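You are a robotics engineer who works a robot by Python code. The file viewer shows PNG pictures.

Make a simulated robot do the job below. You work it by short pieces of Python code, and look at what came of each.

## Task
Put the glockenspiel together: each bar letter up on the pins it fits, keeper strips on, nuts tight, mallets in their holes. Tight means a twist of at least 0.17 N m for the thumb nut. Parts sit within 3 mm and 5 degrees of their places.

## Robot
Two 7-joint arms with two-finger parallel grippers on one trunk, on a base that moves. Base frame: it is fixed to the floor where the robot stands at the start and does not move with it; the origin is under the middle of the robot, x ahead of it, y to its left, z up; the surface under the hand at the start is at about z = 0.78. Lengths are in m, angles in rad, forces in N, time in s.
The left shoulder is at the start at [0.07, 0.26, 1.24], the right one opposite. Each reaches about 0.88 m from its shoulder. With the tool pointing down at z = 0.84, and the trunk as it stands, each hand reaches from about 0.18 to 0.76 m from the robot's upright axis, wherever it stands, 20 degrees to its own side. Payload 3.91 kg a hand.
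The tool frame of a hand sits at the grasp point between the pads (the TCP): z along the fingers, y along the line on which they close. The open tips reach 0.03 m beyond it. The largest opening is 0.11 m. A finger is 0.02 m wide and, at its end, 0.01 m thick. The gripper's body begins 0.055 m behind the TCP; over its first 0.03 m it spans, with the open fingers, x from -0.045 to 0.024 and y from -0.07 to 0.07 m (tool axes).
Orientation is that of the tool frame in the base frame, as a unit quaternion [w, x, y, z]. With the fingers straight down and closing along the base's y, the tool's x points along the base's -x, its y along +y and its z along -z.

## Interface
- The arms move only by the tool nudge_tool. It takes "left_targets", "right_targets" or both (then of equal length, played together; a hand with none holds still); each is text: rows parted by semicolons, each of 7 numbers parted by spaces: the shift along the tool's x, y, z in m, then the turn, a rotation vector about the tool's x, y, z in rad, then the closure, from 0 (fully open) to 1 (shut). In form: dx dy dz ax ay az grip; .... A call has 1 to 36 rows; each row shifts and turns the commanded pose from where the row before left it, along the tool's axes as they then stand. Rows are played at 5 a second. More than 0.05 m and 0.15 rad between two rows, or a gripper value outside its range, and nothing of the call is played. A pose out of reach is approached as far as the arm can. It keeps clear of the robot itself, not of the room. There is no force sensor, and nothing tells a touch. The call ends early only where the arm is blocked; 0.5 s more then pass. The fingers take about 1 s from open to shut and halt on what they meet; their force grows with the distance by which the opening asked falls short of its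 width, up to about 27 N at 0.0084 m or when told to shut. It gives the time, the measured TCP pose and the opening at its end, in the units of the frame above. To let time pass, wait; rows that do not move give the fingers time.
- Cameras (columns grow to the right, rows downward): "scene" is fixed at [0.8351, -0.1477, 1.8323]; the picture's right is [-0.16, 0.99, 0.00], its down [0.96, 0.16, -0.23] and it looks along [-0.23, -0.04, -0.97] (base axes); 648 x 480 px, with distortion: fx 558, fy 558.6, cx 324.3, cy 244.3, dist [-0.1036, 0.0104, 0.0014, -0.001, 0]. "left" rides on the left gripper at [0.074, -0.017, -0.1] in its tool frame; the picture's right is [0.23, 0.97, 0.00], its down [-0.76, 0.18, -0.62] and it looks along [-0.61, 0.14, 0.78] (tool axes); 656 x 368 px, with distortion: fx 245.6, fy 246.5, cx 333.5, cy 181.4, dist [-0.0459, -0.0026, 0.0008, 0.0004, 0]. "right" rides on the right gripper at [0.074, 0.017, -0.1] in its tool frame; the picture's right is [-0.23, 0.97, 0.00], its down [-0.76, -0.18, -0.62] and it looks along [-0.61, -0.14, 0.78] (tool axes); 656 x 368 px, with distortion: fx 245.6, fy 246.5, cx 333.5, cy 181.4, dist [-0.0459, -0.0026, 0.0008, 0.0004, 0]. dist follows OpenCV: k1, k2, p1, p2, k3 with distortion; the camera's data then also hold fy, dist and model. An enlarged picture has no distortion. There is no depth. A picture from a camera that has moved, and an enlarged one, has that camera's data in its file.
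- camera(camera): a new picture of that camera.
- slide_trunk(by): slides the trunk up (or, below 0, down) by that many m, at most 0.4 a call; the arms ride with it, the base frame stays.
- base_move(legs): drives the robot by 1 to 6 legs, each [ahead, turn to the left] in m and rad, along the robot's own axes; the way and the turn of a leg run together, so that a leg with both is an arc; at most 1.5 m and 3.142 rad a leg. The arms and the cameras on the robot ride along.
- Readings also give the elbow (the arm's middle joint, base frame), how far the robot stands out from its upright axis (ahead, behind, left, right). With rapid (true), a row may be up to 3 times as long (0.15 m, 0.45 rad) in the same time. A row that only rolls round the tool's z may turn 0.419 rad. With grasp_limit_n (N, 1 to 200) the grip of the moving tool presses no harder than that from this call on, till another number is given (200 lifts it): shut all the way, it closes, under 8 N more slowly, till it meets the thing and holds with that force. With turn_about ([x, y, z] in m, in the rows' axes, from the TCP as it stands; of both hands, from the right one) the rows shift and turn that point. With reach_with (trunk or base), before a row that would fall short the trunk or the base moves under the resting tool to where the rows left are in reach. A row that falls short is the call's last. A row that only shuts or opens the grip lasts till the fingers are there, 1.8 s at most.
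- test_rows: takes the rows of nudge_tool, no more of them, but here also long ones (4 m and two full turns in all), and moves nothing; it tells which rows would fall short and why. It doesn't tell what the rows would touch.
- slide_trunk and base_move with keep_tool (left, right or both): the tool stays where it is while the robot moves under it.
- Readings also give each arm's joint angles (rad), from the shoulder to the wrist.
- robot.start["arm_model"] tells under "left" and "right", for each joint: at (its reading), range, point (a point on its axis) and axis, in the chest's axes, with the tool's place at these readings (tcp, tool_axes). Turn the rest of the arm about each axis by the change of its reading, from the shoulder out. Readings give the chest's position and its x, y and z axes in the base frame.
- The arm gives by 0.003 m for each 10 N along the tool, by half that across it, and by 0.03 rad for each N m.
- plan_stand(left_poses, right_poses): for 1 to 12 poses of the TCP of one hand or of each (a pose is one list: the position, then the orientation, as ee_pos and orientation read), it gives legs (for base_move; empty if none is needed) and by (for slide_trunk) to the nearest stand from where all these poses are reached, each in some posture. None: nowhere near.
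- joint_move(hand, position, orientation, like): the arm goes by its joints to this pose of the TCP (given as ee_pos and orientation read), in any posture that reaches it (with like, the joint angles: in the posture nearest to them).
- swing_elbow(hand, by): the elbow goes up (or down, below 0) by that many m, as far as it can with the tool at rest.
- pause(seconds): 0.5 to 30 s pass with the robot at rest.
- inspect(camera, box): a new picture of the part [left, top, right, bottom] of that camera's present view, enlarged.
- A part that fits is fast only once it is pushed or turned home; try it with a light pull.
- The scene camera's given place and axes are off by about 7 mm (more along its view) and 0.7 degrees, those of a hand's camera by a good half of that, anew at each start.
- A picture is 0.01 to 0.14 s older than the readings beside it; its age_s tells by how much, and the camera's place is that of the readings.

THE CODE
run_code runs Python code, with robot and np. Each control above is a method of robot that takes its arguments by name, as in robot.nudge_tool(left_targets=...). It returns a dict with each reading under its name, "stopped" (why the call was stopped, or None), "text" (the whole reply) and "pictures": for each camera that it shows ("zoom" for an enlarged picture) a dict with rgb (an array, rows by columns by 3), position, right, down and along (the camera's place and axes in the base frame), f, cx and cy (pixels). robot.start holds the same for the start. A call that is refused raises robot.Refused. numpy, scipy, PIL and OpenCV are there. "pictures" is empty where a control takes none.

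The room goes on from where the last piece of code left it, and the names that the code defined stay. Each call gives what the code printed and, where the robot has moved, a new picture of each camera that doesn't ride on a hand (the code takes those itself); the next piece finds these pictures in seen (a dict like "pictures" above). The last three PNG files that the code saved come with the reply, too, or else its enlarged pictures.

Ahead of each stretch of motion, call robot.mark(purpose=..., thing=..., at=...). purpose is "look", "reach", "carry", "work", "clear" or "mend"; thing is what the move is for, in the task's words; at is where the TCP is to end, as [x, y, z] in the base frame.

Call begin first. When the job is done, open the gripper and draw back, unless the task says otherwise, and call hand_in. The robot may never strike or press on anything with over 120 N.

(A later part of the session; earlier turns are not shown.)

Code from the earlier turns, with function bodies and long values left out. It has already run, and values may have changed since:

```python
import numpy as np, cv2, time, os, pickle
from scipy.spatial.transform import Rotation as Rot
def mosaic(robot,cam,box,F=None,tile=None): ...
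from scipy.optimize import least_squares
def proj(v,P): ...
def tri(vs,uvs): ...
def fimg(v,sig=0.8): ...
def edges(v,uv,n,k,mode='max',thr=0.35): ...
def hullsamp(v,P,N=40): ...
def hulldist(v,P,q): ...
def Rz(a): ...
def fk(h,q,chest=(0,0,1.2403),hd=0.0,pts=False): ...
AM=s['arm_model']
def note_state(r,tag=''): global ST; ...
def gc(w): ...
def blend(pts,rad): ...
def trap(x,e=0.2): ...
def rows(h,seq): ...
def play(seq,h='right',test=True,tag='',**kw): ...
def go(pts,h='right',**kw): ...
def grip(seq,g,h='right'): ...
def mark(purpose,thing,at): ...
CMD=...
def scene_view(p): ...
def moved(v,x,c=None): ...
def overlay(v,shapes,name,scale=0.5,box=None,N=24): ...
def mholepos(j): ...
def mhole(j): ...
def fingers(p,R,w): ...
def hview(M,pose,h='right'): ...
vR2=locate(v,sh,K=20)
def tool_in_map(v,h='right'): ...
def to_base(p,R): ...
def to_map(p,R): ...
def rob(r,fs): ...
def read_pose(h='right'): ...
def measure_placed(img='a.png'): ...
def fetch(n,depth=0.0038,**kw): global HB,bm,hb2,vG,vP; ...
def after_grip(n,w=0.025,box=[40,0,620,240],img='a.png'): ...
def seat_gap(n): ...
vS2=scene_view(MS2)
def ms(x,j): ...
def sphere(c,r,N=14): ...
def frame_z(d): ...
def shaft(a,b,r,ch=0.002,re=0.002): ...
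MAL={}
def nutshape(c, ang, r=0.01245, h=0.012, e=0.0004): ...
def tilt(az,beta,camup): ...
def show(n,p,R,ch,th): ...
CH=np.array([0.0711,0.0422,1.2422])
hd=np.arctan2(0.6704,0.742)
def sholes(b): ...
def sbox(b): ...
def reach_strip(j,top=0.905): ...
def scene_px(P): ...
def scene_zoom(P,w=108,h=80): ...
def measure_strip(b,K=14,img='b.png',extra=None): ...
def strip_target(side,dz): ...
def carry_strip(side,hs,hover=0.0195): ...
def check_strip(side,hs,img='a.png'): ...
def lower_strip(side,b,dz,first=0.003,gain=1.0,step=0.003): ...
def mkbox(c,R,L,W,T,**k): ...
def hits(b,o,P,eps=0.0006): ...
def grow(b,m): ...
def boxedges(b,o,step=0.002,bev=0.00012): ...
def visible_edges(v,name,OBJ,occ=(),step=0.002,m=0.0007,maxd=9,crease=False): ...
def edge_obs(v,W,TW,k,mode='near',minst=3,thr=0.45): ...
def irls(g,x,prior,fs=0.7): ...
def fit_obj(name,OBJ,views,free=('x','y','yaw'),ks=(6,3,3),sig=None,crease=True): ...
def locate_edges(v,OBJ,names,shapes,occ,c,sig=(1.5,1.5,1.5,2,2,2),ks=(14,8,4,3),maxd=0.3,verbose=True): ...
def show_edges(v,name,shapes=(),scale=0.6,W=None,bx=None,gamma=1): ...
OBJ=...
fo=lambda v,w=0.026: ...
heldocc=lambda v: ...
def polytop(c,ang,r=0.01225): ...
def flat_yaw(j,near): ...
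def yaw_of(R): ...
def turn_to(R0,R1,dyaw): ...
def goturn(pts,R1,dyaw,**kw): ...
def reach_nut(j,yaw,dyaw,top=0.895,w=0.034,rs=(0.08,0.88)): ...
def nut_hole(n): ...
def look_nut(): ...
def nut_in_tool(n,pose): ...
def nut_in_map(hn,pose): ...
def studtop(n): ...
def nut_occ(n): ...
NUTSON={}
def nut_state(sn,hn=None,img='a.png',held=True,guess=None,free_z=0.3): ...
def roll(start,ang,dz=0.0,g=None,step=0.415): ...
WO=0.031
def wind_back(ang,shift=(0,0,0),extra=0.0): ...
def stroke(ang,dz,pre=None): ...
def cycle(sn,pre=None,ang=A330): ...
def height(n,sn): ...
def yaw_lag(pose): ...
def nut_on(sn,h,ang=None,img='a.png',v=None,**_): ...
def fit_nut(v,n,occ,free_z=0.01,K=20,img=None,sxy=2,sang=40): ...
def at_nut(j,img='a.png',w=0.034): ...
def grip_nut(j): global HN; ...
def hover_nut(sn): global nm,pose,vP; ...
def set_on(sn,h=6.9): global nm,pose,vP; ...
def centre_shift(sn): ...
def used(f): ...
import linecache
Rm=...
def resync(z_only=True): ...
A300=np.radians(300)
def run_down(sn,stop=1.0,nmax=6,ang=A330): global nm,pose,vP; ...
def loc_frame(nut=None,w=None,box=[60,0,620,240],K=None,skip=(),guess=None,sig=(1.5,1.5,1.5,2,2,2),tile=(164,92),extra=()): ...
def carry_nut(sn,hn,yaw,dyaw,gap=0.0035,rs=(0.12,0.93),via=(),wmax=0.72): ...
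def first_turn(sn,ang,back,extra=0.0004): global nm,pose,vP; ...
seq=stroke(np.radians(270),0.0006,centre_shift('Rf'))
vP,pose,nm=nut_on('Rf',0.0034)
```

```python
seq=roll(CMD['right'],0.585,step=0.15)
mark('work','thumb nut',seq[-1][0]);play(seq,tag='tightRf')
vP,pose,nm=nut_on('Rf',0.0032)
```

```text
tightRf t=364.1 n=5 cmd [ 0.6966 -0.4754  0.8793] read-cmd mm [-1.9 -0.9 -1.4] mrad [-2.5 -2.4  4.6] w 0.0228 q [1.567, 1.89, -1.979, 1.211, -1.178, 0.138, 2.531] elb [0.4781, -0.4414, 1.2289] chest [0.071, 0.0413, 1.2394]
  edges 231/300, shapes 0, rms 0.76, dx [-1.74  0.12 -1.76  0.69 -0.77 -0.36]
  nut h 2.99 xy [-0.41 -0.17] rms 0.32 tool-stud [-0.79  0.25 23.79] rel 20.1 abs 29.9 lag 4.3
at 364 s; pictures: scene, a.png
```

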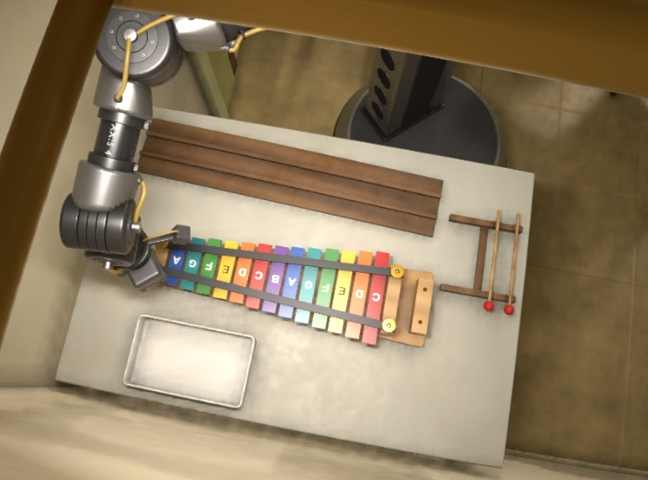

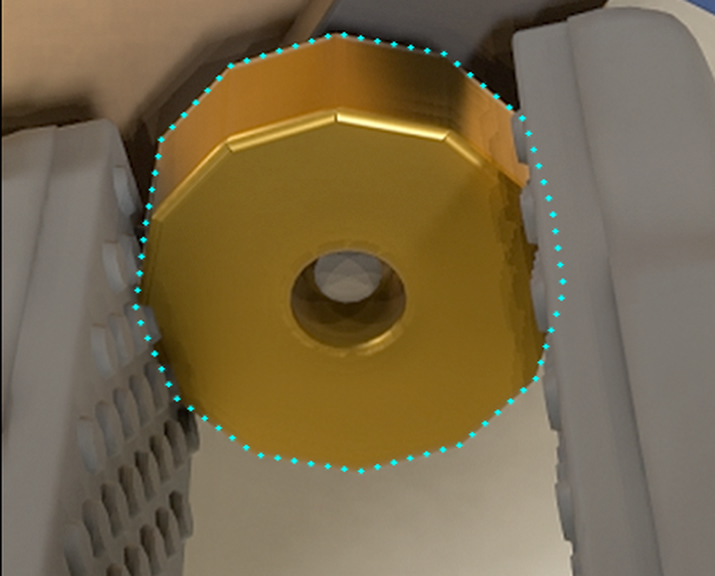

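```python
seq=roll(CMD['right'],0.10,step=0.05)
mark('work','thumb nut',seq[-1][0]);play(seq,tag='tightRf')
vP,pose,nm=nut_on('Rf',0.0031)
```

```text
tightRf t=365.0 n=2 cmd [ 0.6966 -0.4754  0.8793] read-cmd mm [-2.  -0.7 -1.4] mrad [-0.8  1.2 13.4] w 0.0225 q [1.583, 1.888, -1.988, 1.199, -1.187, 0.141, 2.609] elb [0.4749, -0.4376, 1.2268] chest [0.0707, 0.042, 1.2394]
  edges 235/296, shapes 0, rms 1.32, dx [-1.72  0.47 -1.91 -0.92 -0.58  0.57]
  nut h 2.85 xy [-0.34 -0.13] rms 0.31 tool-stud [-0.77  0.6  23.64] rel 23.6 abs 28.2 lag 14.0
at 365 s; pictures: scene, a.png
```

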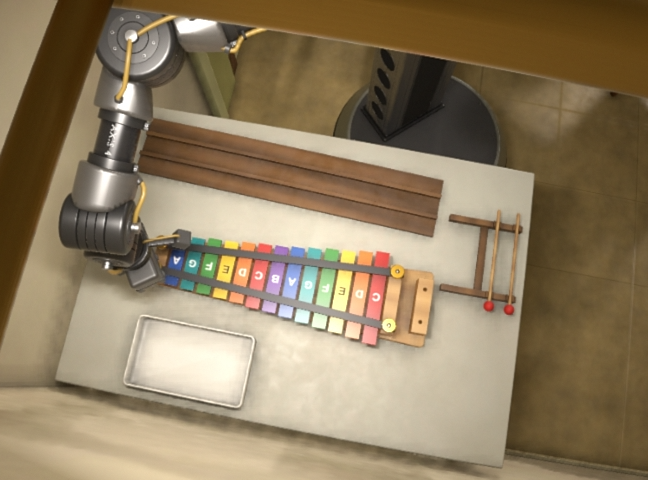

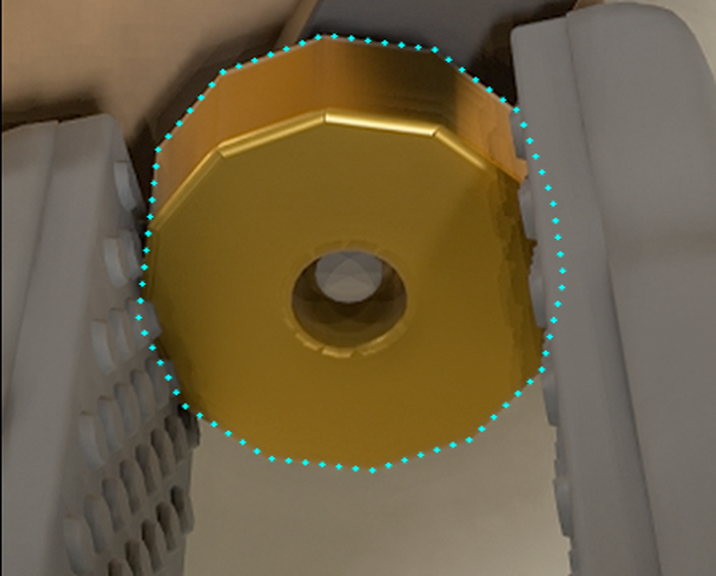

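```python
NUTSON['Rf']=studtop('Rf')+[0,0,0.0033]
mark('clear','thumb nut',CMD['right'][0]);play(grip([],gc(0.034)),tag='release',test=False)
resync()
print(MAL,mholepos(0),mholepos(1),OBJ['blkM'])
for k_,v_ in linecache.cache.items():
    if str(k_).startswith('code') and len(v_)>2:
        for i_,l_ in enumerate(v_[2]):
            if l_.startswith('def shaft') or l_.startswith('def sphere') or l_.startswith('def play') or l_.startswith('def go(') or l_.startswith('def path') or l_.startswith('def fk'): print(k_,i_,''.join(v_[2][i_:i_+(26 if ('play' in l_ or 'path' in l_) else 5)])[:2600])
M_=mosaic(robot,'scene',[375,195,545,360]);vM0=scene_view(M_)
sh_=[mhole(0),mhole(1)]
overlay(vM0,sh_,'a.png',1.0)
```

```text
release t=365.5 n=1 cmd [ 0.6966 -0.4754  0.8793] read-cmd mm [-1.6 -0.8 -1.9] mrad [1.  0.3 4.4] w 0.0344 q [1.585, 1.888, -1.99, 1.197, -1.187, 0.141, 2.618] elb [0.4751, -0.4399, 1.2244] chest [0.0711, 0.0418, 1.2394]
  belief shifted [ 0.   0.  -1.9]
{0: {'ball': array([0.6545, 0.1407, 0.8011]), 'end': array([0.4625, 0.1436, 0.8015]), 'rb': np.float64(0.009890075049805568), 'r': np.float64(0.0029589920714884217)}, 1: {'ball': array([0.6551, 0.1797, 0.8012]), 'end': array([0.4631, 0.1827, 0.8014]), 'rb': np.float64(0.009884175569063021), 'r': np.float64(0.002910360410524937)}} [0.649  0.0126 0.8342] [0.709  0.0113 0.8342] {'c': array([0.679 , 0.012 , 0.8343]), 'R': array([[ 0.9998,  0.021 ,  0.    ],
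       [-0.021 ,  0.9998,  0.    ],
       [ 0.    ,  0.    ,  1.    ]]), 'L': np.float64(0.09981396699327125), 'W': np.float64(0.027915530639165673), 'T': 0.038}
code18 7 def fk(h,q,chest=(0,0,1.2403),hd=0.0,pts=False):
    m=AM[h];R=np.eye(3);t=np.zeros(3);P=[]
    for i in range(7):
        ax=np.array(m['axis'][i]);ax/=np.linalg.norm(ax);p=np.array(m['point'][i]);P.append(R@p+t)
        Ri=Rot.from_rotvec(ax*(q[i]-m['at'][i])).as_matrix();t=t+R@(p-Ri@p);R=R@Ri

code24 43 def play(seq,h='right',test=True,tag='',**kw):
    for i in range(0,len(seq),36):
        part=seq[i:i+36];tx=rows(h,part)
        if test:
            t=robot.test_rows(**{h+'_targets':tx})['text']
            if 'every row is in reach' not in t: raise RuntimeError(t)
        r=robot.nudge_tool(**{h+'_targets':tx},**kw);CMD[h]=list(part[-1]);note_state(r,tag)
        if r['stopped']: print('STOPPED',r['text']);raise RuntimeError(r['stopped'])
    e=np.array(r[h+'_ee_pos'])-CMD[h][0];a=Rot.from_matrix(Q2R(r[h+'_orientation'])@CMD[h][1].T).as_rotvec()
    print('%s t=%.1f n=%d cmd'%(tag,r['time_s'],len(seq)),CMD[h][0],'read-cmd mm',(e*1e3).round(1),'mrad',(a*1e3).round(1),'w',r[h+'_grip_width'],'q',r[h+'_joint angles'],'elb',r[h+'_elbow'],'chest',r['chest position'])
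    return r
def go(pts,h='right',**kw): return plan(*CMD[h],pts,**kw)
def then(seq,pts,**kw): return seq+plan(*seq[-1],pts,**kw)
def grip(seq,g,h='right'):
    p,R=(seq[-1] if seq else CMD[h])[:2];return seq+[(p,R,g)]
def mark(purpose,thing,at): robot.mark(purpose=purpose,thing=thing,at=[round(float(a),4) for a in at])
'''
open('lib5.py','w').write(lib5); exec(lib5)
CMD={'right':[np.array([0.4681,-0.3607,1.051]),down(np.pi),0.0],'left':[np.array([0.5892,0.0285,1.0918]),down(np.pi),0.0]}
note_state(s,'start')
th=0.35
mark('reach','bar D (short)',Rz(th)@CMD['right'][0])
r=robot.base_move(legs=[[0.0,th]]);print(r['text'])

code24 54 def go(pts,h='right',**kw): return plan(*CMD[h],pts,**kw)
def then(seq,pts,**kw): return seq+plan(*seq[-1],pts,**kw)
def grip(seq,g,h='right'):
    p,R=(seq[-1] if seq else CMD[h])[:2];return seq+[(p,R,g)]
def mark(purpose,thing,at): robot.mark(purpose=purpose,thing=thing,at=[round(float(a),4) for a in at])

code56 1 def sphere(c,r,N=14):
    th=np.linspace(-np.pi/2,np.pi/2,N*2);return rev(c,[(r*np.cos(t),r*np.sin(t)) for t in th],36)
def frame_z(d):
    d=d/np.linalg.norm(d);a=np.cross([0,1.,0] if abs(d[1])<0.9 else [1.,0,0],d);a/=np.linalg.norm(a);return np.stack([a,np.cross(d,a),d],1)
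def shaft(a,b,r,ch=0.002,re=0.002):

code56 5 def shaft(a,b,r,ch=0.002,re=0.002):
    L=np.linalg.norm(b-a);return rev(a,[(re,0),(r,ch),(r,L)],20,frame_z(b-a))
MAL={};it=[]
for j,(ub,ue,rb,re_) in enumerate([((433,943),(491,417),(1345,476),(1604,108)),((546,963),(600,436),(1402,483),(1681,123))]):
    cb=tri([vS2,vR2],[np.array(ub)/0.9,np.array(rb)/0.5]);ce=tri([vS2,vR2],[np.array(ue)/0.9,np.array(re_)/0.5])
at 366 s; pictures: scene, a.png
```

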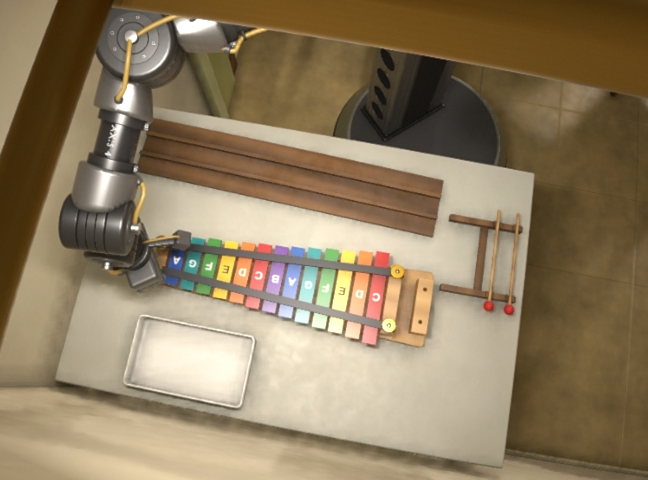

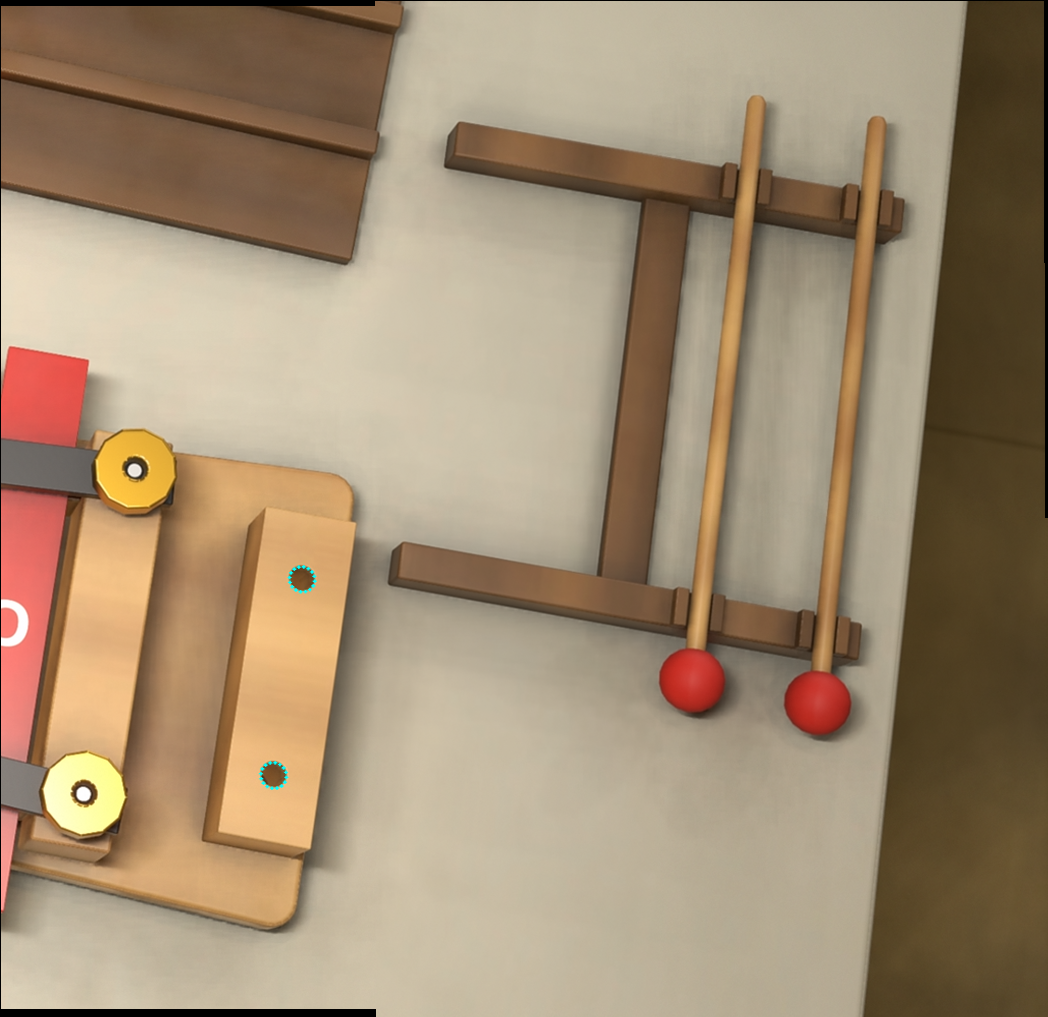

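```python
print(np.round(AM['right']['range'],2).tolist());print(np.round(AM['left']['range'],2).tolist());print(CH,hd,ST['chest position'],ST['left_joint angles'],ST['left_ee_pos'])
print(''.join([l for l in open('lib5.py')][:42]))
rng=np.random.default_rng(0)
def ikall(p,R,ch,th,h='right',n=14,m0=0.6):
    rg=np.array(AM[h]['range']);mid=rg.mean(1);half=(rg[:,1]-rg[:,0])/2;out=[]
    def f(q):
        a,b=fk(h,q,ch,th);m=(half-abs(q-mid));return np.r_[(a-p)*60,20*Rot.from_matrix(R.T@b).as_rotvec(),0.3*np.maximum(0,m0-m)]
    base=np.array([1.5,0.7,-2,1.5,-1,0,0]) if h=='right' else np.array(ST['left_joint angles'])
    for k in range(n):
        q0=np.clip(base+rng.normal(0,0.6,7)*(k>1),rg[:,0]+0.01,rg[:,1]-0.01);q0[6]=(2.,-2.)[k%2]
        o=least_squares(f,q0,bounds=(rg[:,0],rg[:,1]),max_nfev=60);q=o.x
        if np.linalg.norm(o.fun[:6])<0.05: out.append(((half-abs(q-mid)).min(),q,fk(h,q,ch,th,True)[2][3]))
    out.sort(key=lambda a:-a[0]);res=[]
    for a in out:
        if all(abs(a[1]-b[1]).max()>1.2 for b in res): res.append(a)
    return res
def showall(n,p,R,ch=CH,th=hd,h='right',k=2,nn=10):
    rs_=ikall(np.array(p),R,ch,th,h,nn);print('%-26s'%n,' | '.join('%s m%.2f e%s'%(q.round(2),m,e.round(2)) for m,q,e in rs_[:k]) or 'none')
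Lg=0.08
for h_ in('right','left'):
  for al in(0.5,0.75):
    for cam in(True,False):
        Rg=tilt(np.pi,al,cam);pg=np.array([0.4625+Lg,0.16,0.8013])-Rg[:,2]*0.02
        showall('%s grasp al%.2f camH%d'%(h_,al,cam),pg,Rg,h=h_,nn=6)
```

```text
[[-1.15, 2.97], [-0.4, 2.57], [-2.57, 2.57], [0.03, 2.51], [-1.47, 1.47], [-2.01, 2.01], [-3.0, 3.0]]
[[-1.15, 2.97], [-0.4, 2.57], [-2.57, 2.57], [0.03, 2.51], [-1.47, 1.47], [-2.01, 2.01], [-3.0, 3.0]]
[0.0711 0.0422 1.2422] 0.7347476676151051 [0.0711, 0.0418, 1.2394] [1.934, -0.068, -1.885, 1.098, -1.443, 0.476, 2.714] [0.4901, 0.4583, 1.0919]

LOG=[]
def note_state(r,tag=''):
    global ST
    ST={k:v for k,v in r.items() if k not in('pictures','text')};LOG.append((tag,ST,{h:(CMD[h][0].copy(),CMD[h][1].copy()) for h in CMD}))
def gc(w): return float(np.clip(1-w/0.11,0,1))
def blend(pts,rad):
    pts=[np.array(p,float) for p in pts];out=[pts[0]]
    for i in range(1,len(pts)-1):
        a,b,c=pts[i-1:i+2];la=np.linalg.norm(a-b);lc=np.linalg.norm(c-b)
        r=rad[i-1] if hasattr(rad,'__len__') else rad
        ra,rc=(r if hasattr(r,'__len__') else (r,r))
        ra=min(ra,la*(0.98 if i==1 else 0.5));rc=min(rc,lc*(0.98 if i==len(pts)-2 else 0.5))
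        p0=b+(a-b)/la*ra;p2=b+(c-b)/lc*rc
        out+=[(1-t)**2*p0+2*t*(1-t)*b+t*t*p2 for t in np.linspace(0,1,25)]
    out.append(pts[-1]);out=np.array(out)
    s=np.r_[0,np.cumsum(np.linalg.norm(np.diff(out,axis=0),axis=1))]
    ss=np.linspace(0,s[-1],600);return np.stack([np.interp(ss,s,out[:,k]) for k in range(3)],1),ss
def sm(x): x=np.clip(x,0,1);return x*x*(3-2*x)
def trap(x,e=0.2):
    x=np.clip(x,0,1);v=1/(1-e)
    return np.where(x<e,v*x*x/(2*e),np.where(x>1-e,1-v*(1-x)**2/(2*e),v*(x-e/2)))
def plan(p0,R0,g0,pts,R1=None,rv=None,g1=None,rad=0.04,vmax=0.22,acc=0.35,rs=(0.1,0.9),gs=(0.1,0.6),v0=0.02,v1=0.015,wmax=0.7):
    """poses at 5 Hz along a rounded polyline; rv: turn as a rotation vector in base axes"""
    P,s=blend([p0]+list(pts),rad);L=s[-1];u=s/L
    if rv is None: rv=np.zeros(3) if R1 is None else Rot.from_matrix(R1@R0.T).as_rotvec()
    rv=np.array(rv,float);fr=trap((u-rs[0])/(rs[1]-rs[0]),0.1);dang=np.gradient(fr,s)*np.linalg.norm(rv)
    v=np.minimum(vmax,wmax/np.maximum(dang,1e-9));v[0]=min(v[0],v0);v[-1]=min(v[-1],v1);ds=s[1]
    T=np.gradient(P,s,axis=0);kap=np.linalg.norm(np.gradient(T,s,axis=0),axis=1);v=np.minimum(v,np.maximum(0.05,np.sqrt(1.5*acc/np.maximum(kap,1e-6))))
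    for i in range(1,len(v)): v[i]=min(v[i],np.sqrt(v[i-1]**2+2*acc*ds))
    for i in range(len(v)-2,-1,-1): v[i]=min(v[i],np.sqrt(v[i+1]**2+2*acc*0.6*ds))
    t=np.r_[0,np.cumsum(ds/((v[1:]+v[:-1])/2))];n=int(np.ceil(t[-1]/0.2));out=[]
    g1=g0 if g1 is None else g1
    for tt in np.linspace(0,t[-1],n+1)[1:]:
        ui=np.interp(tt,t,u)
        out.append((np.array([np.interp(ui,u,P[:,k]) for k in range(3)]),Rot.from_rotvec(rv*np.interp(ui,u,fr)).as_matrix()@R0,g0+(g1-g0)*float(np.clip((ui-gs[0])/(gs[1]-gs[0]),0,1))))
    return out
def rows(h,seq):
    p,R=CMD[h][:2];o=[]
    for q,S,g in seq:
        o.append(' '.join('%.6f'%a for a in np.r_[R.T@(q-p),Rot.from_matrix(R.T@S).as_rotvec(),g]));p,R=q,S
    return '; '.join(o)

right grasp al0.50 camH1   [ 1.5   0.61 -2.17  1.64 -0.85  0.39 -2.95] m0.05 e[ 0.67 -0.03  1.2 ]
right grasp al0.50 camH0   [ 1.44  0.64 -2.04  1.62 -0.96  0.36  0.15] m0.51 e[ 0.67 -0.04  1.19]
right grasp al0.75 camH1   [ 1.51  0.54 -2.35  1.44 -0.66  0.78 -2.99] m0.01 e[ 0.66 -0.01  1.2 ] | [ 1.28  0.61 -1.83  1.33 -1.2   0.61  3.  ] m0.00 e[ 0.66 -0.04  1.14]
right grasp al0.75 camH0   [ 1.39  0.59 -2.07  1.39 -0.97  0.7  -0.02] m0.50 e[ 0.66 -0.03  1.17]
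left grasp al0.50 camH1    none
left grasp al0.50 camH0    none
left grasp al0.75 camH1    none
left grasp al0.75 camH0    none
at 366 s; pictures: none, as the robot has not moved
```

```python
def ik1(p,R,q0,m0=0.55):
    rg=np.array(AM['right']['range']);mid=rg.mean(1);half=(rg[:,1]-rg[:,0])/2
    def f(q):
        a,b=fk('right',q,CH,hd);m=(half-abs(q-mid));return np.r_[(a-p)*60,20*Rot.from_matrix(R.T@b).as_rotvec(),0.3*np.maximum(0,m0-m),0.02*(q-q0)]
    o=least_squares(f,q0,bounds=(rg[:,0],rg[:,1]),max_nfev=40);q=o.x
    return q,np.linalg.norm(o.fun[:6]),(half-abs(q-mid)).min(),fk('right',q,CH,hd,True)[2]
LG=0.125;ZG=0.023
for al in(0.4,0.55):
    for az in(1.0,1.2,1.4):
        for j in(1,0):
            Ri=tilt(az,np.pi/2-al,True);o_=[]
            for dz in(0.012,-0.034):
                p_=mholepos(j)+[0,0,LG+dz]-Ri[:,2]*ZG
                q,e_,m_,P_=ik1(p_,Ri,np.array([1.0,1.5,-1.8,2.0,-0.3,0.5,-2.0]));o_.append('%s e%.2f m%.2f elb%s'%(q.round(2),e_,m_,P_[3].round(2)))
            print(al,az,j,' | '.join(o_))
print(vR2['rgb'].shape,vS2['rgb'].shape)
u_=proj(vR2,np.array([[0.48,0.10,0.785],[0.64,0.10,0.785],[0.48,0.19,0.80],[0.66,0.19,0.80]]));print(u_)
overlay(vR2,[],'a.png',1.6,box=[u_[:,0].min()-30,max(0,u_[:,1].min()-30),u_[:,0].max()+30,u_[:,1].max()+30])
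```

```text
0.4 1.0 1 [ 0.99  1.66 -1.86  2.23  0.46 -0.26 -1.95] e0.00 m0.28 elb[ 0.55 -0.39  1.24] | [ 0.89  1.56 -1.92  2.14  0.62 -0.23 -2.01] e0.00 m0.38 elb[ 0.57 -0.37  1.21]
0.4 1.0 0 [ 0.94  1.65 -2.02  2.41  0.67 -0.35 -2.17] e0.00 m0.11 elb[ 0.54 -0.39  1.23] | [ 0.76  1.53 -1.98  2.3   0.83 -0.3  -2.22] e0.00 m0.21 elb[ 0.57 -0.37  1.2 ]
0.4 1.2 1 [ 1.02  1.68 -1.81  2.12  0.31  0.02 -1.93] e0.00 m0.40 elb[ 0.54 -0.4   1.24] | [ 0.93  1.59 -1.88  2.03  0.46  0.04 -1.98] e0.00 m0.49 elb[ 0.56 -0.38  1.22]
0.4 1.2 0 [ 1.02  1.72 -1.95  2.3   0.42 -0.09 -2.07] e0.00 m0.22 elb[ 0.53 -0.4   1.25] | [ 0.86  1.6  -1.96  2.2   0.59 -0.06 -2.13] e0.00 m0.31 elb[ 0.56 -0.38  1.22]
0.4 1.4 1 [ 1.08  1.67 -1.79  1.99  0.17  0.29 -1.96] e0.00 m0.52 elb[ 0.54 -0.39  1.24] | [ 0.97  1.58 -1.84  1.9   0.32  0.3  -1.99] e0.00 m0.61 elb[ 0.56 -0.37  1.22]
0.4 1.4 0 [ 1.01  1.72 -1.84  2.18  0.25  0.17 -2.05] e0.00 m0.33 elb[ 0.53 -0.4   1.25] | [ 0.92  1.62 -1.91  2.09  0.4   0.19 -2.1 ] e0.00 m0.43 elb[ 0.55 -0.38  1.23]
0.55 1.0 1 [ 1.1   1.69 -1.76  2.26  0.1  -0.34 -1.79] e0.00 m0.25 elb[ 0.54 -0.4   1.24] | [ 0.99  1.61 -1.84  2.18  0.29 -0.33 -1.88] e0.00 m0.33 elb[ 0.56 -0.38  1.23]
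0.55 1.0 0 [ 1.19  1.72 -1.99  2.44  0.24 -0.48 -1.94] e0.00 m0.07 elb[ 0.53 -0.4   1.24] | [ 0.92  1.6  -1.96  2.35  0.5  -0.44 -2.07] e0.00 m0.16 elb[ 0.56 -0.38  1.22]
0.55 1.2 1 [ 1.13  1.71 -1.73  2.16 -0.01 -0.06 -1.85] e0.00 m0.36 elb[ 0.54 -0.4   1.25] | [ 1.02  1.63 -1.8   2.08  0.16 -0.05 -1.92] e0.00 m0.43 elb[ 0.55 -0.38  1.23]
0.55 1.2 0 [ 1.1   1.75 -1.83  2.34  0.1  -0.19 -1.93] e0.00 m0.17 elb[ 0.52 -0.41  1.25] | [ 0.97  1.65 -1.89  2.26  0.29 -0.18 -2.03] e0.00 m0.26 elb[ 0.55 -0.39  1.24]
0.55 1.4 1 [ 1.15  1.69 -1.69  2.04 -0.11  0.21 -1.93] e0.00 m0.48 elb[ 0.54 -0.39  1.24] | [ 1.06  1.61 -1.77  1.96  0.04  0.21 -1.98] e0.00 m0.55 elb[ 0.56 -0.38  1.23]
0.55 1.4 0 [ 1.12  1.75 -1.76  2.23 -0.04  0.07 -1.98] e0.00 m0.28 elb[ 0.52 -0.41  1.25] | [ 1.01  1.66 -1.83  2.15  0.12  0.07 -2.06] e0.00 m0.36 elb[ 0.55 -0.39  1.24]
(1406, 3745, 3) (1539, 841, 3)
[[2922.6652  273.4996]
 [2569.2391  872.7117]
 [3320.5076  333.221 ]
 [2820.2675  979.0344]]
at 366 s; pictures: a.png
```

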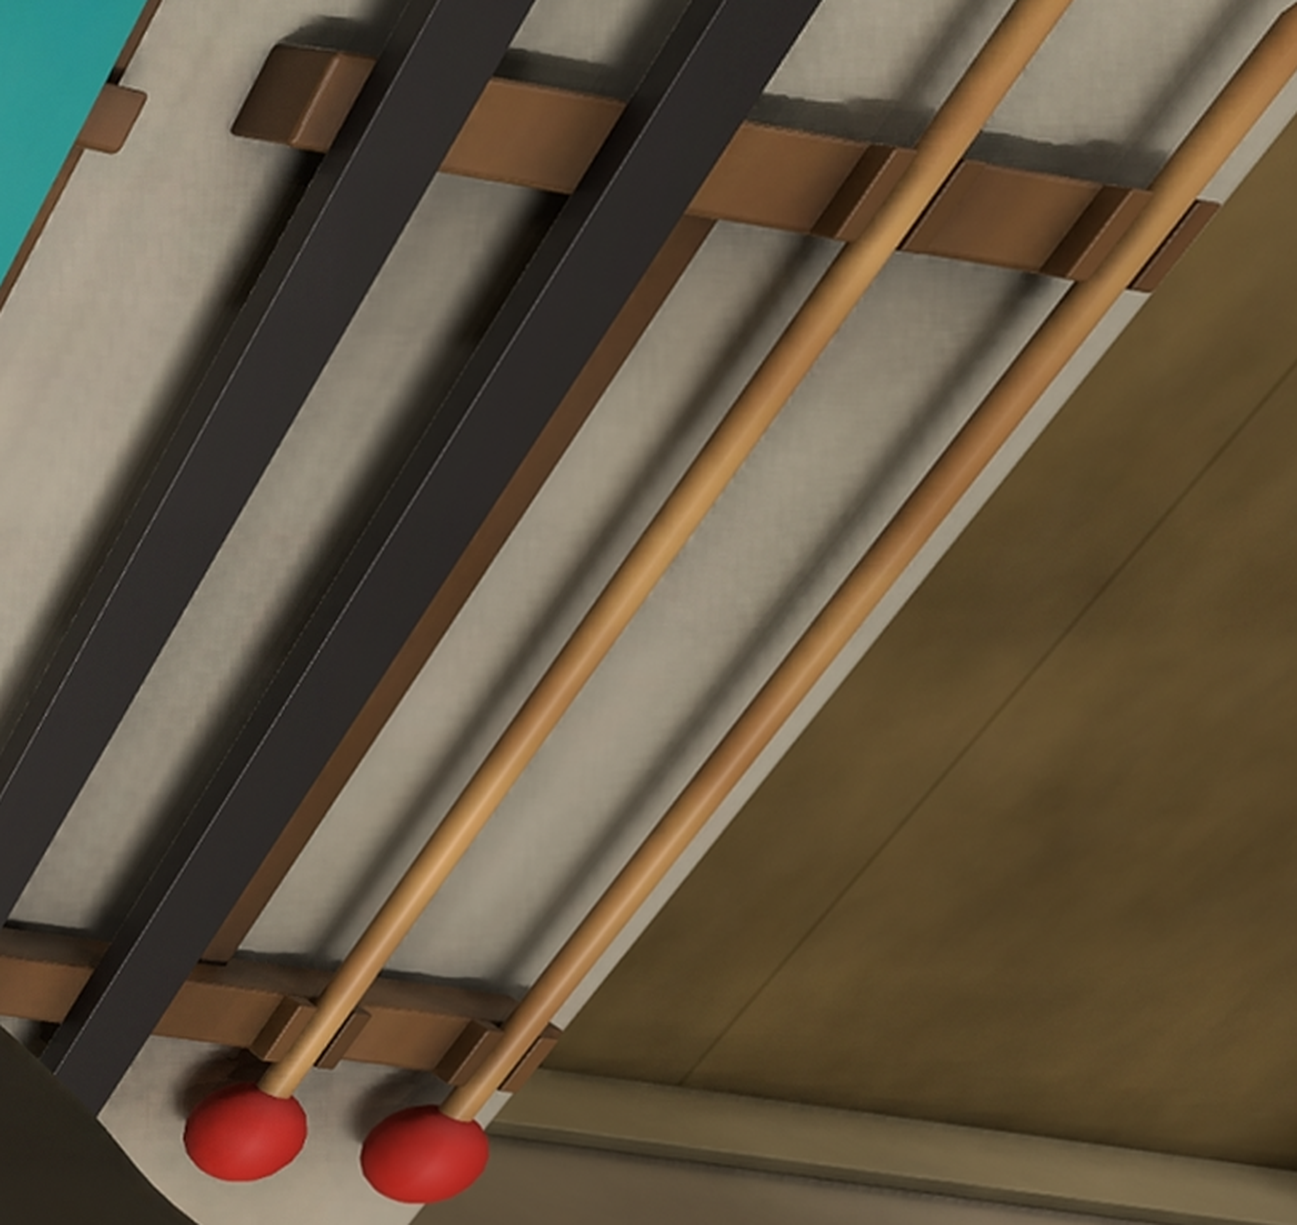

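```python
print('spine corner',tri([vM0,vR2],[np.array([647,584.]),np.array([2539.24+222/1.6,243.5+963/1.6])]))
def planR(p0,g0,pts,Rfun,g1=None,rad=0.04,vmax=0.22,acc=0.35,gs=(0.1,0.6),v0=0.02,v1=0.015,wmax=0.72):
    """like plan, with the orientation given as a function of the path fraction"""
    P,s=blend([p0]+list(pts),rad);u=s/s[-1];Rs=Rot.from_matrix(np.array([Rfun(a) for a in u]))
    da=(Rs[1:]*Rs[:-1].inv()).magnitude()/s[1];dang=np.maximum(np.r_[da[0],da],np.r_[da,da[-1]])
    v=np.minimum(vmax,wmax/np.maximum(dang,1e-9));v[0]=min(v[0],v0);v[-1]=min(v[-1],v1);ds=s[1]
    T=np.gradient(P,s,axis=0);kap=np.linalg.norm(np.gradient(T,s,axis=0),axis=1);v=np.minimum(v,np.maximum(0.05,np.sqrt(1.5*acc/np.maximum(kap,1e-6))))
    for i in range(1,len(v)): v[i]=min(v[i],np.sqrt(v[i-1]**2+2*acc*ds))
    for i in range(len(v)-2,-1,-1): v[i]=min(v[i],np.sqrt(v[i+1]**2+2*acc*0.6*ds))
    t=np.r_[0,np.cumsum(ds/((v[1:]+v[:-1])/2))];n=int(np.ceil(t[-1]/0.2));g1=g0 if g1 is None else g1;out=[]
    for tt in np.linspace(0,t[-1],n+1)[1:]:
        ui=np.interp(tt,t,u);out.append((np.array([np.interp(ui,u,P[:,k]) for k in range(3)]),Rfun(ui),g0+(g1-g0)*float(np.clip((ui-gs[0])/(gs[1]-gs[0]),0,1))))
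    return out
def seg(u,a,b,e=0.1): return float(trap((u-a)/(b-a),e))
AL=0.45;LM=0.192;WM=0.024
def mdir(m): d=m['end']-m['ball'];return d/np.linalg.norm(d)
def mallet_grasp(m):
    d=mdir(m);Rg=tilt(np.arctan2(d[1],d[0]),AL,False);return m['end']-d*LG-Rg[:,2]*ZG,Rg
pg,Rg=mallet_grasp(MAL[0]);p1,R1=to_base(pg+[0,0,0.024],Rg);p0,R0,g0=CMD['right']
dy=(yaw_of(R1)-yaw_of(R0))%(2*np.pi);rest=Rot.from_matrix((Rz(dy)@R0).T@R1).as_rotvec();print(dy,rest,p1)
Rf_=lambda u:Rz(dy*seg(u,0.045,0.93))@R0@Rot.from_rotvec(rest*seg(u,0.45,0.93,0.2)).as_matrix()
seq=planR(p0,g0,[np.r_[p0[:2],0.915],np.r_[p1[:2],0.915],p1],Rf_,g1=gc(WM),gs=(0.15,0.7),rad=[(0.018,0.05),(0.07,0.045)],wmax=0.74)
def check_path(seq,every=3):
    q=np.array(ST['right_joint angles'])
    for k,(p_,R_k,g_k) in enumerate(seq):
        q,e_,m_,P_=ik1(p_,R_k,q)
        if k%every==0 or k==len(seq)-1: print(k,p_.round(3),'q',q.round(2),'e%.2f m%.2f'%(e_,m_),'elb',P_[3].round(2),'wr',P_[4].round(2))
    return q
print(len(seq));qg=check_path(seq)
```

```text
spine corner [0.625  0.1269 0.7886]
4.10793550755106 [ 0.0023 -0.4487 -0.0001] [0.5988 0.141  0.8439]
36
0 [ 0.697 -0.475  0.888] q [ 1.34  1.87 -1.88  1.24 -1.08  0.23  2.7 ] e0.00 m0.30 elb [ 0.48 -0.43  1.25] wr [ 0.69 -0.46  1.15]
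3 [ 0.689 -0.426  0.915] q [ 1.11  1.92 -1.65  1.5  -1.07  0.19  2.78] e0.00 m0.22 elb [ 0.47 -0.44  1.28] wr [ 0.68 -0.41  1.18]
6 [ 0.679 -0.366  0.915] q [ 0.87  1.92 -1.48  1.73 -0.97  0.13  2.59] e0.00 m0.41 elb [ 0.49 -0.43  1.31] wr [ 0.67 -0.36  1.18]
9 [ 0.67  -0.308  0.915] q [ 0.64  1.89 -1.28  1.89 -0.92  0.07  2.36] e0.00 m0.55 elb [ 0.51 -0.41  1.32] wr [ 0.67 -0.3   1.18]
12 [ 0.661 -0.25   0.915] q [ 0.38  1.85 -1.    2.02 -0.92 -0.    2.12] e0.00 m0.49 elb [ 0.53 -0.39  1.32] wr [ 0.66 -0.25  1.18]
15 [ 0.652 -0.192  0.915] q [-0.05  1.83 -0.55  2.12 -0.92 -0.06  1.89] e0.00 m0.39 elb [ 0.57 -0.36  1.32] wr [ 0.66 -0.19  1.18]
18 [ 0.642 -0.134  0.915] q [-0.44  1.84 -0.12  2.19 -0.92 -0.11  1.63] e0.00 m0.32 elb [ 0.59 -0.33  1.32] wr [ 0.65 -0.15  1.18]
21 [ 0.633 -0.077  0.915] q [-0.68  1.97  0.04  2.21 -0.71 -0.09  1.31] e0.00 m0.30 elb [ 0.62 -0.28  1.34] wr [ 0.65 -0.11  1.18]
24 [ 0.624 -0.02   0.915] q [-0.86  2.1   0.17  2.16 -0.56  0.04  0.99] e0.00 m0.29 elb [ 0.64 -0.23  1.35] wr [ 0.65 -0.07  1.18]
27 [0.615 0.036 0.915] q [-1.02  2.25  0.33  2.05 -0.52  0.23  0.69] e0.00 m0.13 elb [ 0.66 -0.17  1.35] wr [ 0.67 -0.01  1.17]
30 [0.606 0.094 0.914] q [-1.15  2.44  0.46  1.88 -0.54  0.47  0.4 ] e0.00 m0.00 elb [ 0.66 -0.09  1.34] wr [0.68 0.07 1.16]
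33 [0.599 0.141 0.866] q [-1.15  2.57  0.36  1.87 -0.36  0.48  0.36] e3.08 m0.00 elb [ 0.66 -0.04  1.35] wr [0.67 0.09 1.15]
35 [0.599 0.141 0.844] q [-1.15  2.57  0.32  1.88 -0.32  0.45  0.36] e4.11 m0.00 elb [ 0.66 -0.05  1.35] wr [0.67 0.08 1.15]
at 366 s; pictures: none, as the robot has not moved
```

```python
WM=0.022;ZG=0.024
pg,Rg=mallet_grasp(MAL[0]);p1,R1=to_base(pg+[0,0,0.024],Rg)
seq=planR(p0,g0,[np.r_[p0[:2],0.915],np.r_[p1[:2],0.915],p1],Rf_,g1=gc(WM),gs=(0.15,0.7),rad=[(0.018,0.05),(0.07,0.045)],wmax=0.74)
print(len(seq));t_r=robot.test_rows(right_targets=rows('right',seq));print(t_r['text']);print({k:v for k,v in t_r.items() if k not in('text','pictures')})
print(np.array([np.r_[s_[0],yaw_of(s_[1]),s_[2]] for s_ in seq]).round(3)[[0,1,2,3,4,-5,-4,-3,-2,-1]])
```

```text
36
every row is in reach
{'stopped': None, 'every row is in reach': ''}
[[ 0.697 -0.475  0.888  2.163  0.691]
 [ 0.696 -0.473  0.904  2.163  0.691]
 [ 0.693 -0.454  0.913  2.181  0.691]
 [ 0.689 -0.426  0.915  2.288  0.691]
 [ 0.685 -0.405  0.915  2.43   0.691]
 [ 0.602  0.12   0.906 -0.036  0.8  ]
 [ 0.6    0.137  0.889 -0.012  0.8  ]
 [ 0.599  0.141  0.867 -0.012  0.8  ]
 [ 0.599  0.141  0.852 -0.012  0.8  ]
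 [ 0.599  0.141  0.845 -0.012  0.8  ]]
at 366 s; pictures: scene
```

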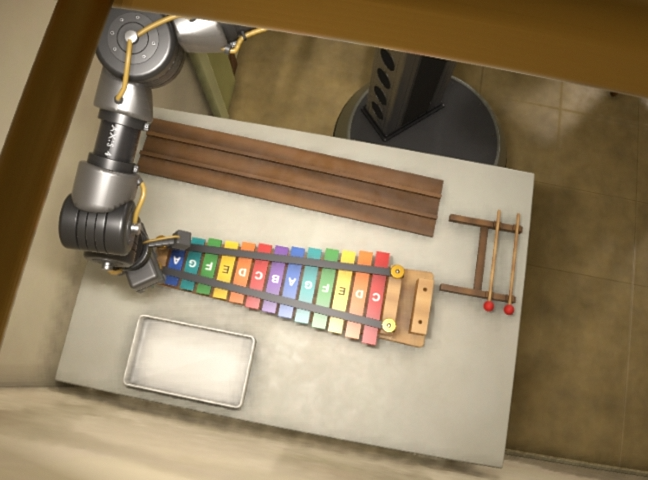

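```python
mark('reach','mallet',to_base(pg,Rg)[0]);play(seq,tag='hovM0')
def look_mallet(box=[200,0,520,200]): return mosaic(robot,'right',box,tile=(109,61))
Mh=look_mallet();pose=to_map(*read_pose());vh=hview(Mh,pose)
def mshapes(m): return [sphere(m['ball'],0.00989),shaft(m['end'],m['ball']+mdir(m)*0.009,0.00295)]
overlay(vh,mshapes(MAL[0])+mshapes(MAL[1]),'a.png',0.8)
```

```text
hovM0 t=373.1 n=36 cmd [0.5992 0.141  0.8448] read-cmd mm [-0.5 -0.5  1. ] mrad [2.8 2.9 1.2] w 0.0221 q [1.424, 0.731, -1.871, 1.587, -1.162, 0.335, 0.021] elb [0.6708, -0.0779, 1.1873] chest [0.0708, 0.042, 1.239]
at 373 s; pictures: scene, a.png
```

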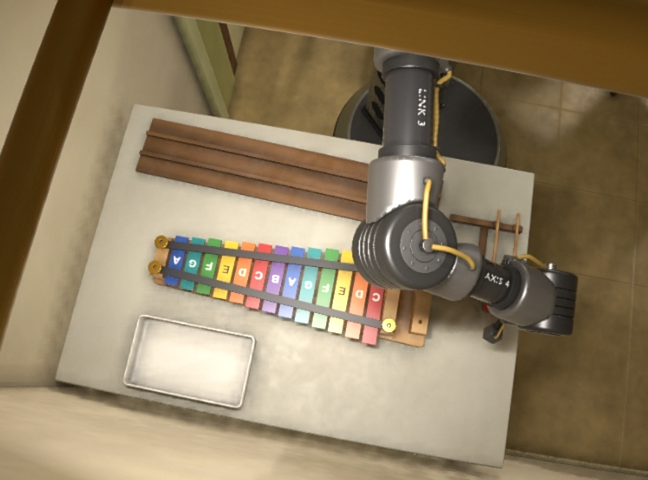

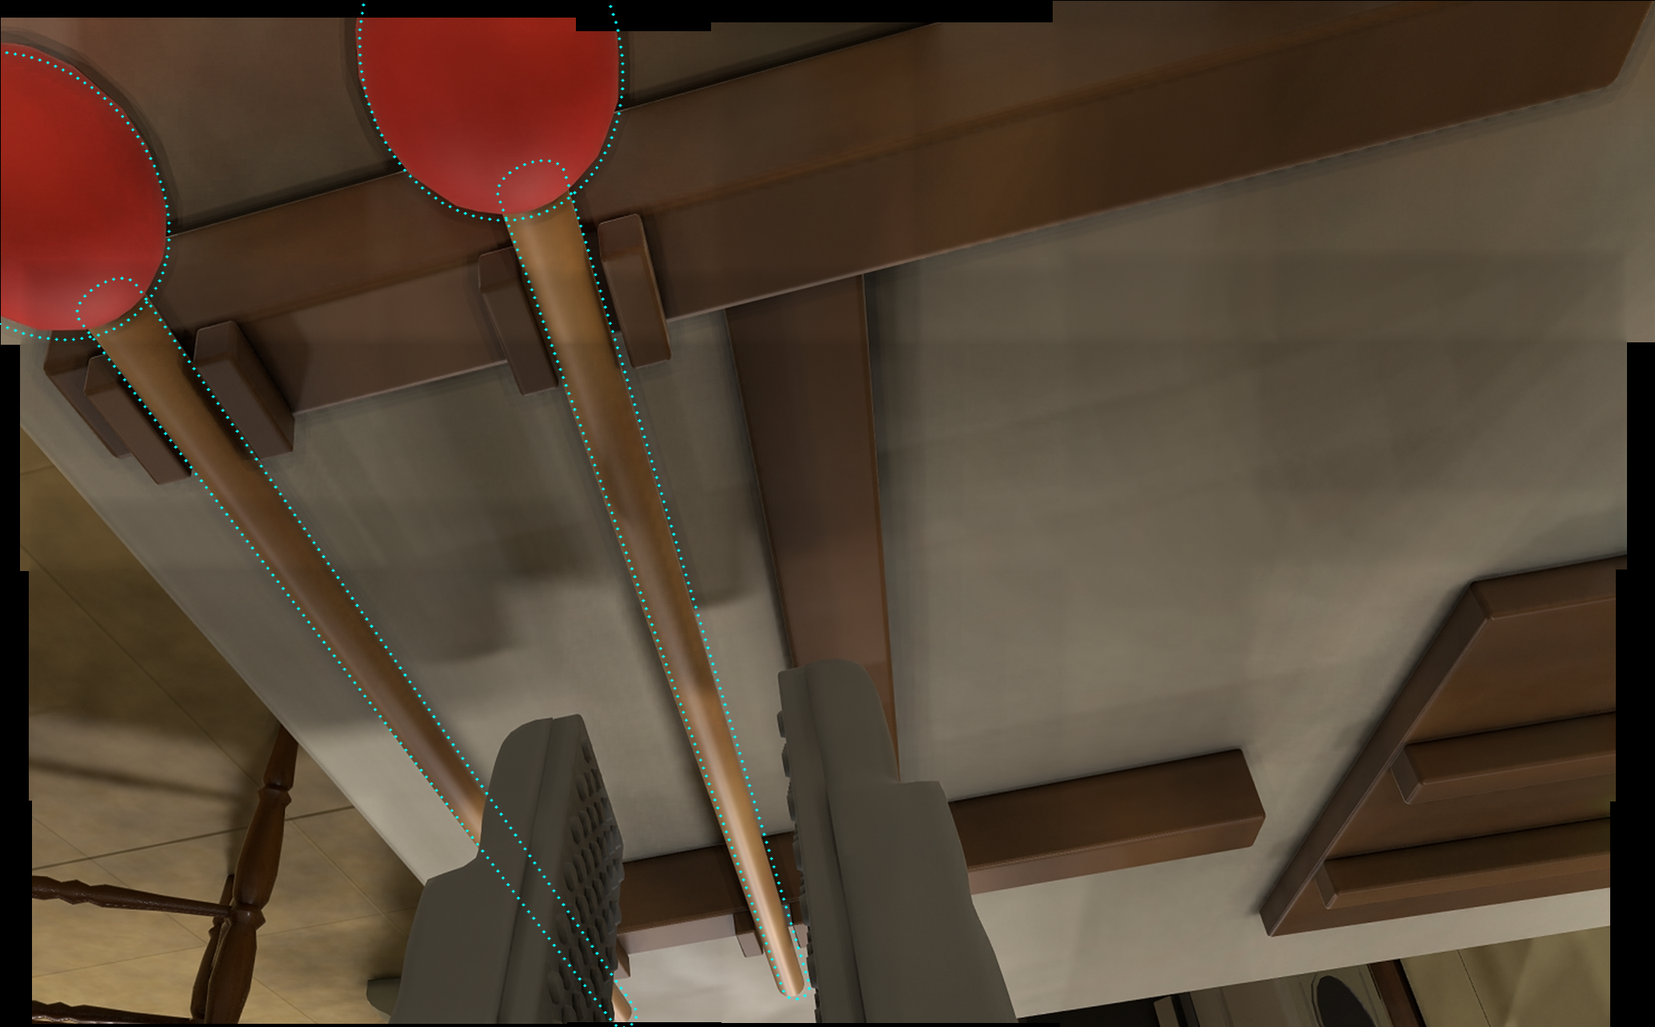

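```python
def valid_mask(v):
    if 'ok' not in v: v['ok']=cv2.erode((v['rgb'].max(2)>0).astype(np.uint8),np.ones((21,21),np.uint8),borderValue=0)
    return v['ok']
def fit_sil(v,model,x0,prior,occ=(),ks=(14,7,4,4),Ns=None,mode=('max','max','near','near'),cut=None):
    """model(x)->(view,[shapes]); silhouettes against picture edges"""
    fimg(v);x=np.array(x0,float);ok_=valid_mask(v);H_,W_=ok_.shape
    for k,md in zip(ks,mode):
        w,sh=model(x);Q=[]
        for j,P_ in enumerate(sh):
            uv,n=hullsamp(w,P_,Ns[j] if Ns else 120);i=np.round(uv).astype(int);ok=(i[:,0]>=0)&(i[:,0]<W_)&(i[:,1]>=0)&(i[:,1]<H_)
            ok[ok]=ok_[i[ok,1],i[ok,0]]>0
            for O in occ: ok&=hulldist(v,O,uv)>k+2
            for j2,P2 in enumerate(sh):
                if j2!=j: ok&=hulldist(w,P2,uv)>k
            uv,n=uv[ok],n[ok]
            if len(uv)==0: Q.append(uv);continue
            off,st=edges(v,uv,n,k,md,0.4);Q.append((uv+off[:,None]*n)[st>1.5])
        def g(x):
            w,sh=model(x);return np.concatenate([hulldist(w,P_,q) for P_,q in zip(sh,Q) if len(q)])
        x,e=irls(g,x,prior,fs=max(0.6,k/7))
    return x,e,[len(q) for q in Q]
def loc_mallets(js,img='a.png',box=[200,0,520,200]):
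    M=look_mallet(box);pose=to_map(*read_pose());v=hview(M,pose);sh=sum([mshapes(MAL[j]) for j in js],[]);sig=np.array([1.5,1.5,1.5,2,2,2])
    x,e,n=fit_sil(v,lambda x:(moved(v,x,pose[0]),sh),np.zeros(6),lambda x:x/sig*2,occ=fingers(*pose,ST['right_grip_width'])[:2],Ns=[120,240]*len(js))
    w=moved(v,x,pose[0]);print('  mallet loc',x.round(2),'rms %.2f'%e,n);overlay(w,sh,img,0.8);return w,tool_in_map(w)
vh,pose=loc_mallets([0,1])
print('tool-target mm',((pose[0]-pg)*1e3).round(2),'mrad',(Rot.from_matrix(pose[1]@Rg.T).as_rotvec()*1e3).round(1))
```

```text
mallet loc [-0.2  -0.49  0.69  0.67 -1.78  4.36] rms 0.79 [55, 207, 55, 143]
tool-target mm [-0.2  -0.49 24.69] mrad [3.5 1.1 5.6]
at 373 s; pictures: a.png
```

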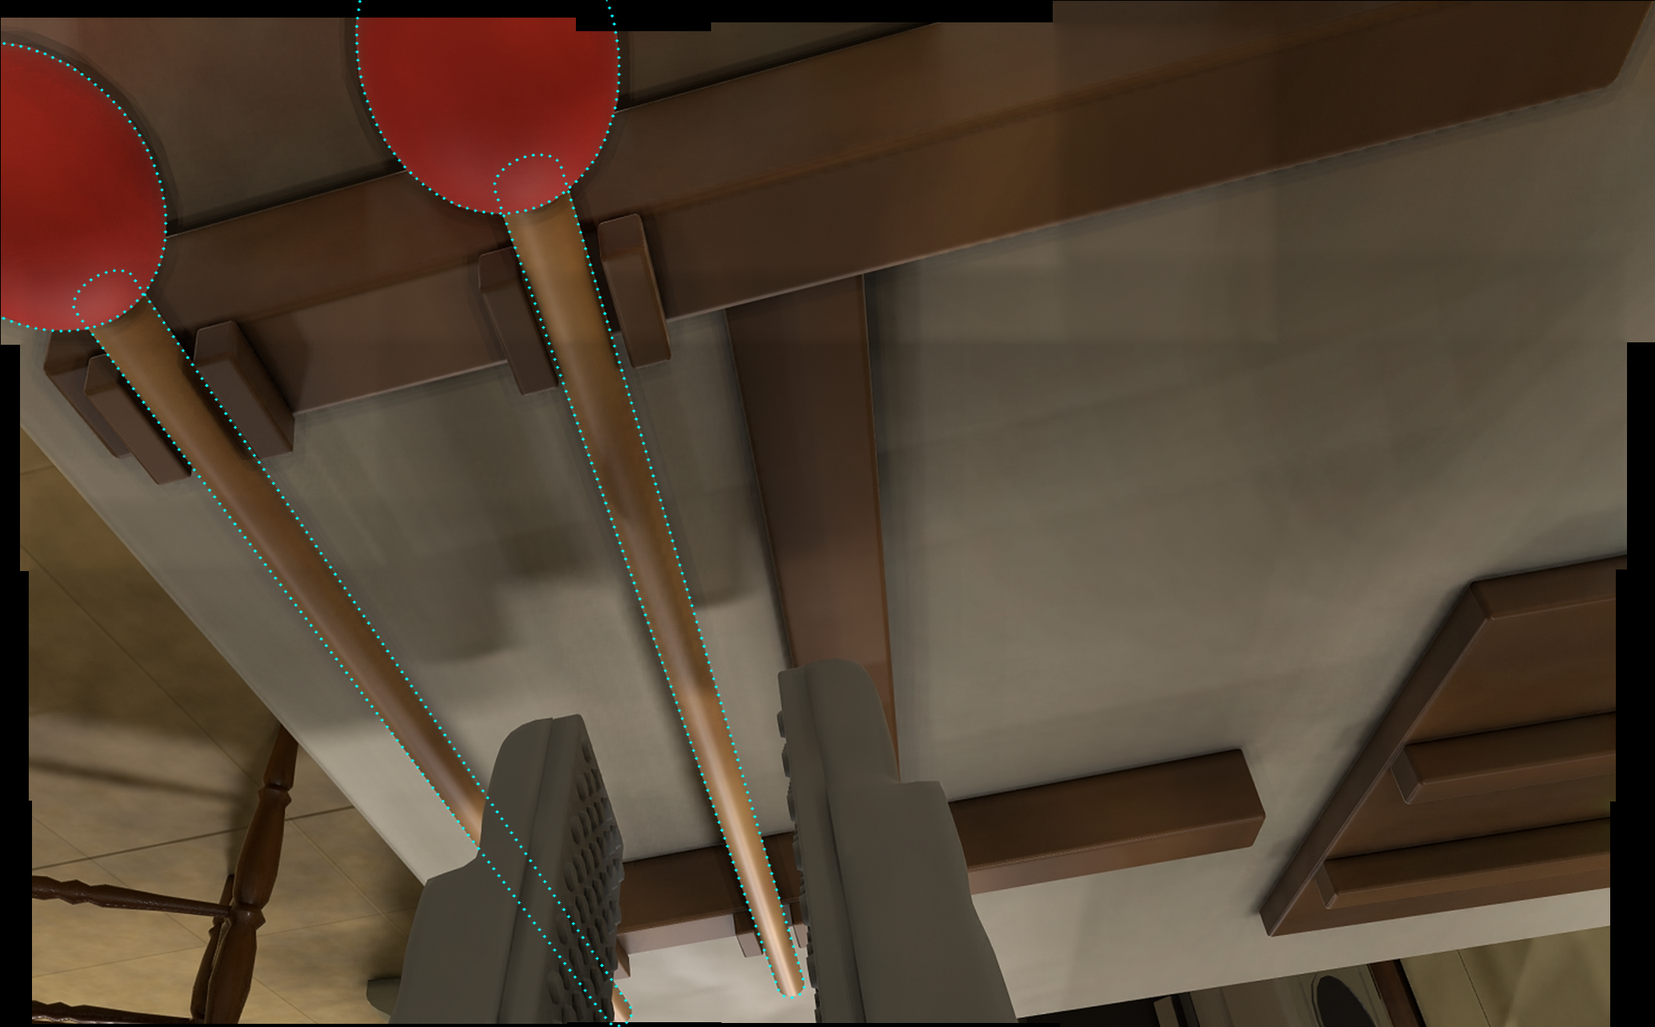

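```python
def lower_to_mallet(j,pose):
    pg,Rg=mallet_grasp(MAL[j]);p0,R0,g=CMD['right'];d=Rm@(pg-pose[0]);a=Rot.from_matrix(Rg@pose[1].T).as_rotvec();R=Rz(0.6*a[2])@R0
    mark('reach','mallet',p0+d);return go([p0+d],R1=R,g1=gc(0.019),rs=(0,0.7),gs=(0,0.7))
play(lower_to_mallet(0,pose),tag='atM0')
vh0,pose=loc_mallets([0,1],img='a.png')
print('tool-target mm',((pose[0]-pg)*1e3).round(2),'mrad',(Rot.from_matrix(pose[1]@Rg.T).as_rotvec()*1e3).round(1))
def m_in_tool(m,pose): return dict(ball=(m['ball']-pose[0])@pose[1],end=(m['end']-pose[0])@pose[1])
def m_in_map(m,pose): return dict(ball=pose[0]+pose[1]@m['ball'],end=pose[0]+pose[1]@m['end'])
HM0=m_in_tool(MAL[0],pose);print({k:(v*1e3).round(2) for k,v in HM0.items()})
```

```text
atM0 t=374.1 n=3 cmd [0.5994 0.1415 0.8201] read-cmd mm [-0.6 -1.1 -0. ] mrad [ 3.4  2.9 -1.7] w 0.0189 q [1.377, 0.712, -1.88, 1.534, -1.129, 0.319, -0.005] elb [0.6692, -0.0708, 1.1726] chest [0.0708, 0.0421, 1.239]
  mallet loc [-0.18 -0.32  1.15  1.03 -1.65  2.06] rms 0.82 [109, 164, 41, 110]
tool-target mm [0.02 0.17 0.46] mrad [ 4.5  1.2 -3. ]
{'ball': array([60.59,  0.09, -4.7 ]), 'end': array([-112.36,    0.67,   78.74])}
at 374 s; pictures: scene, a.png
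```

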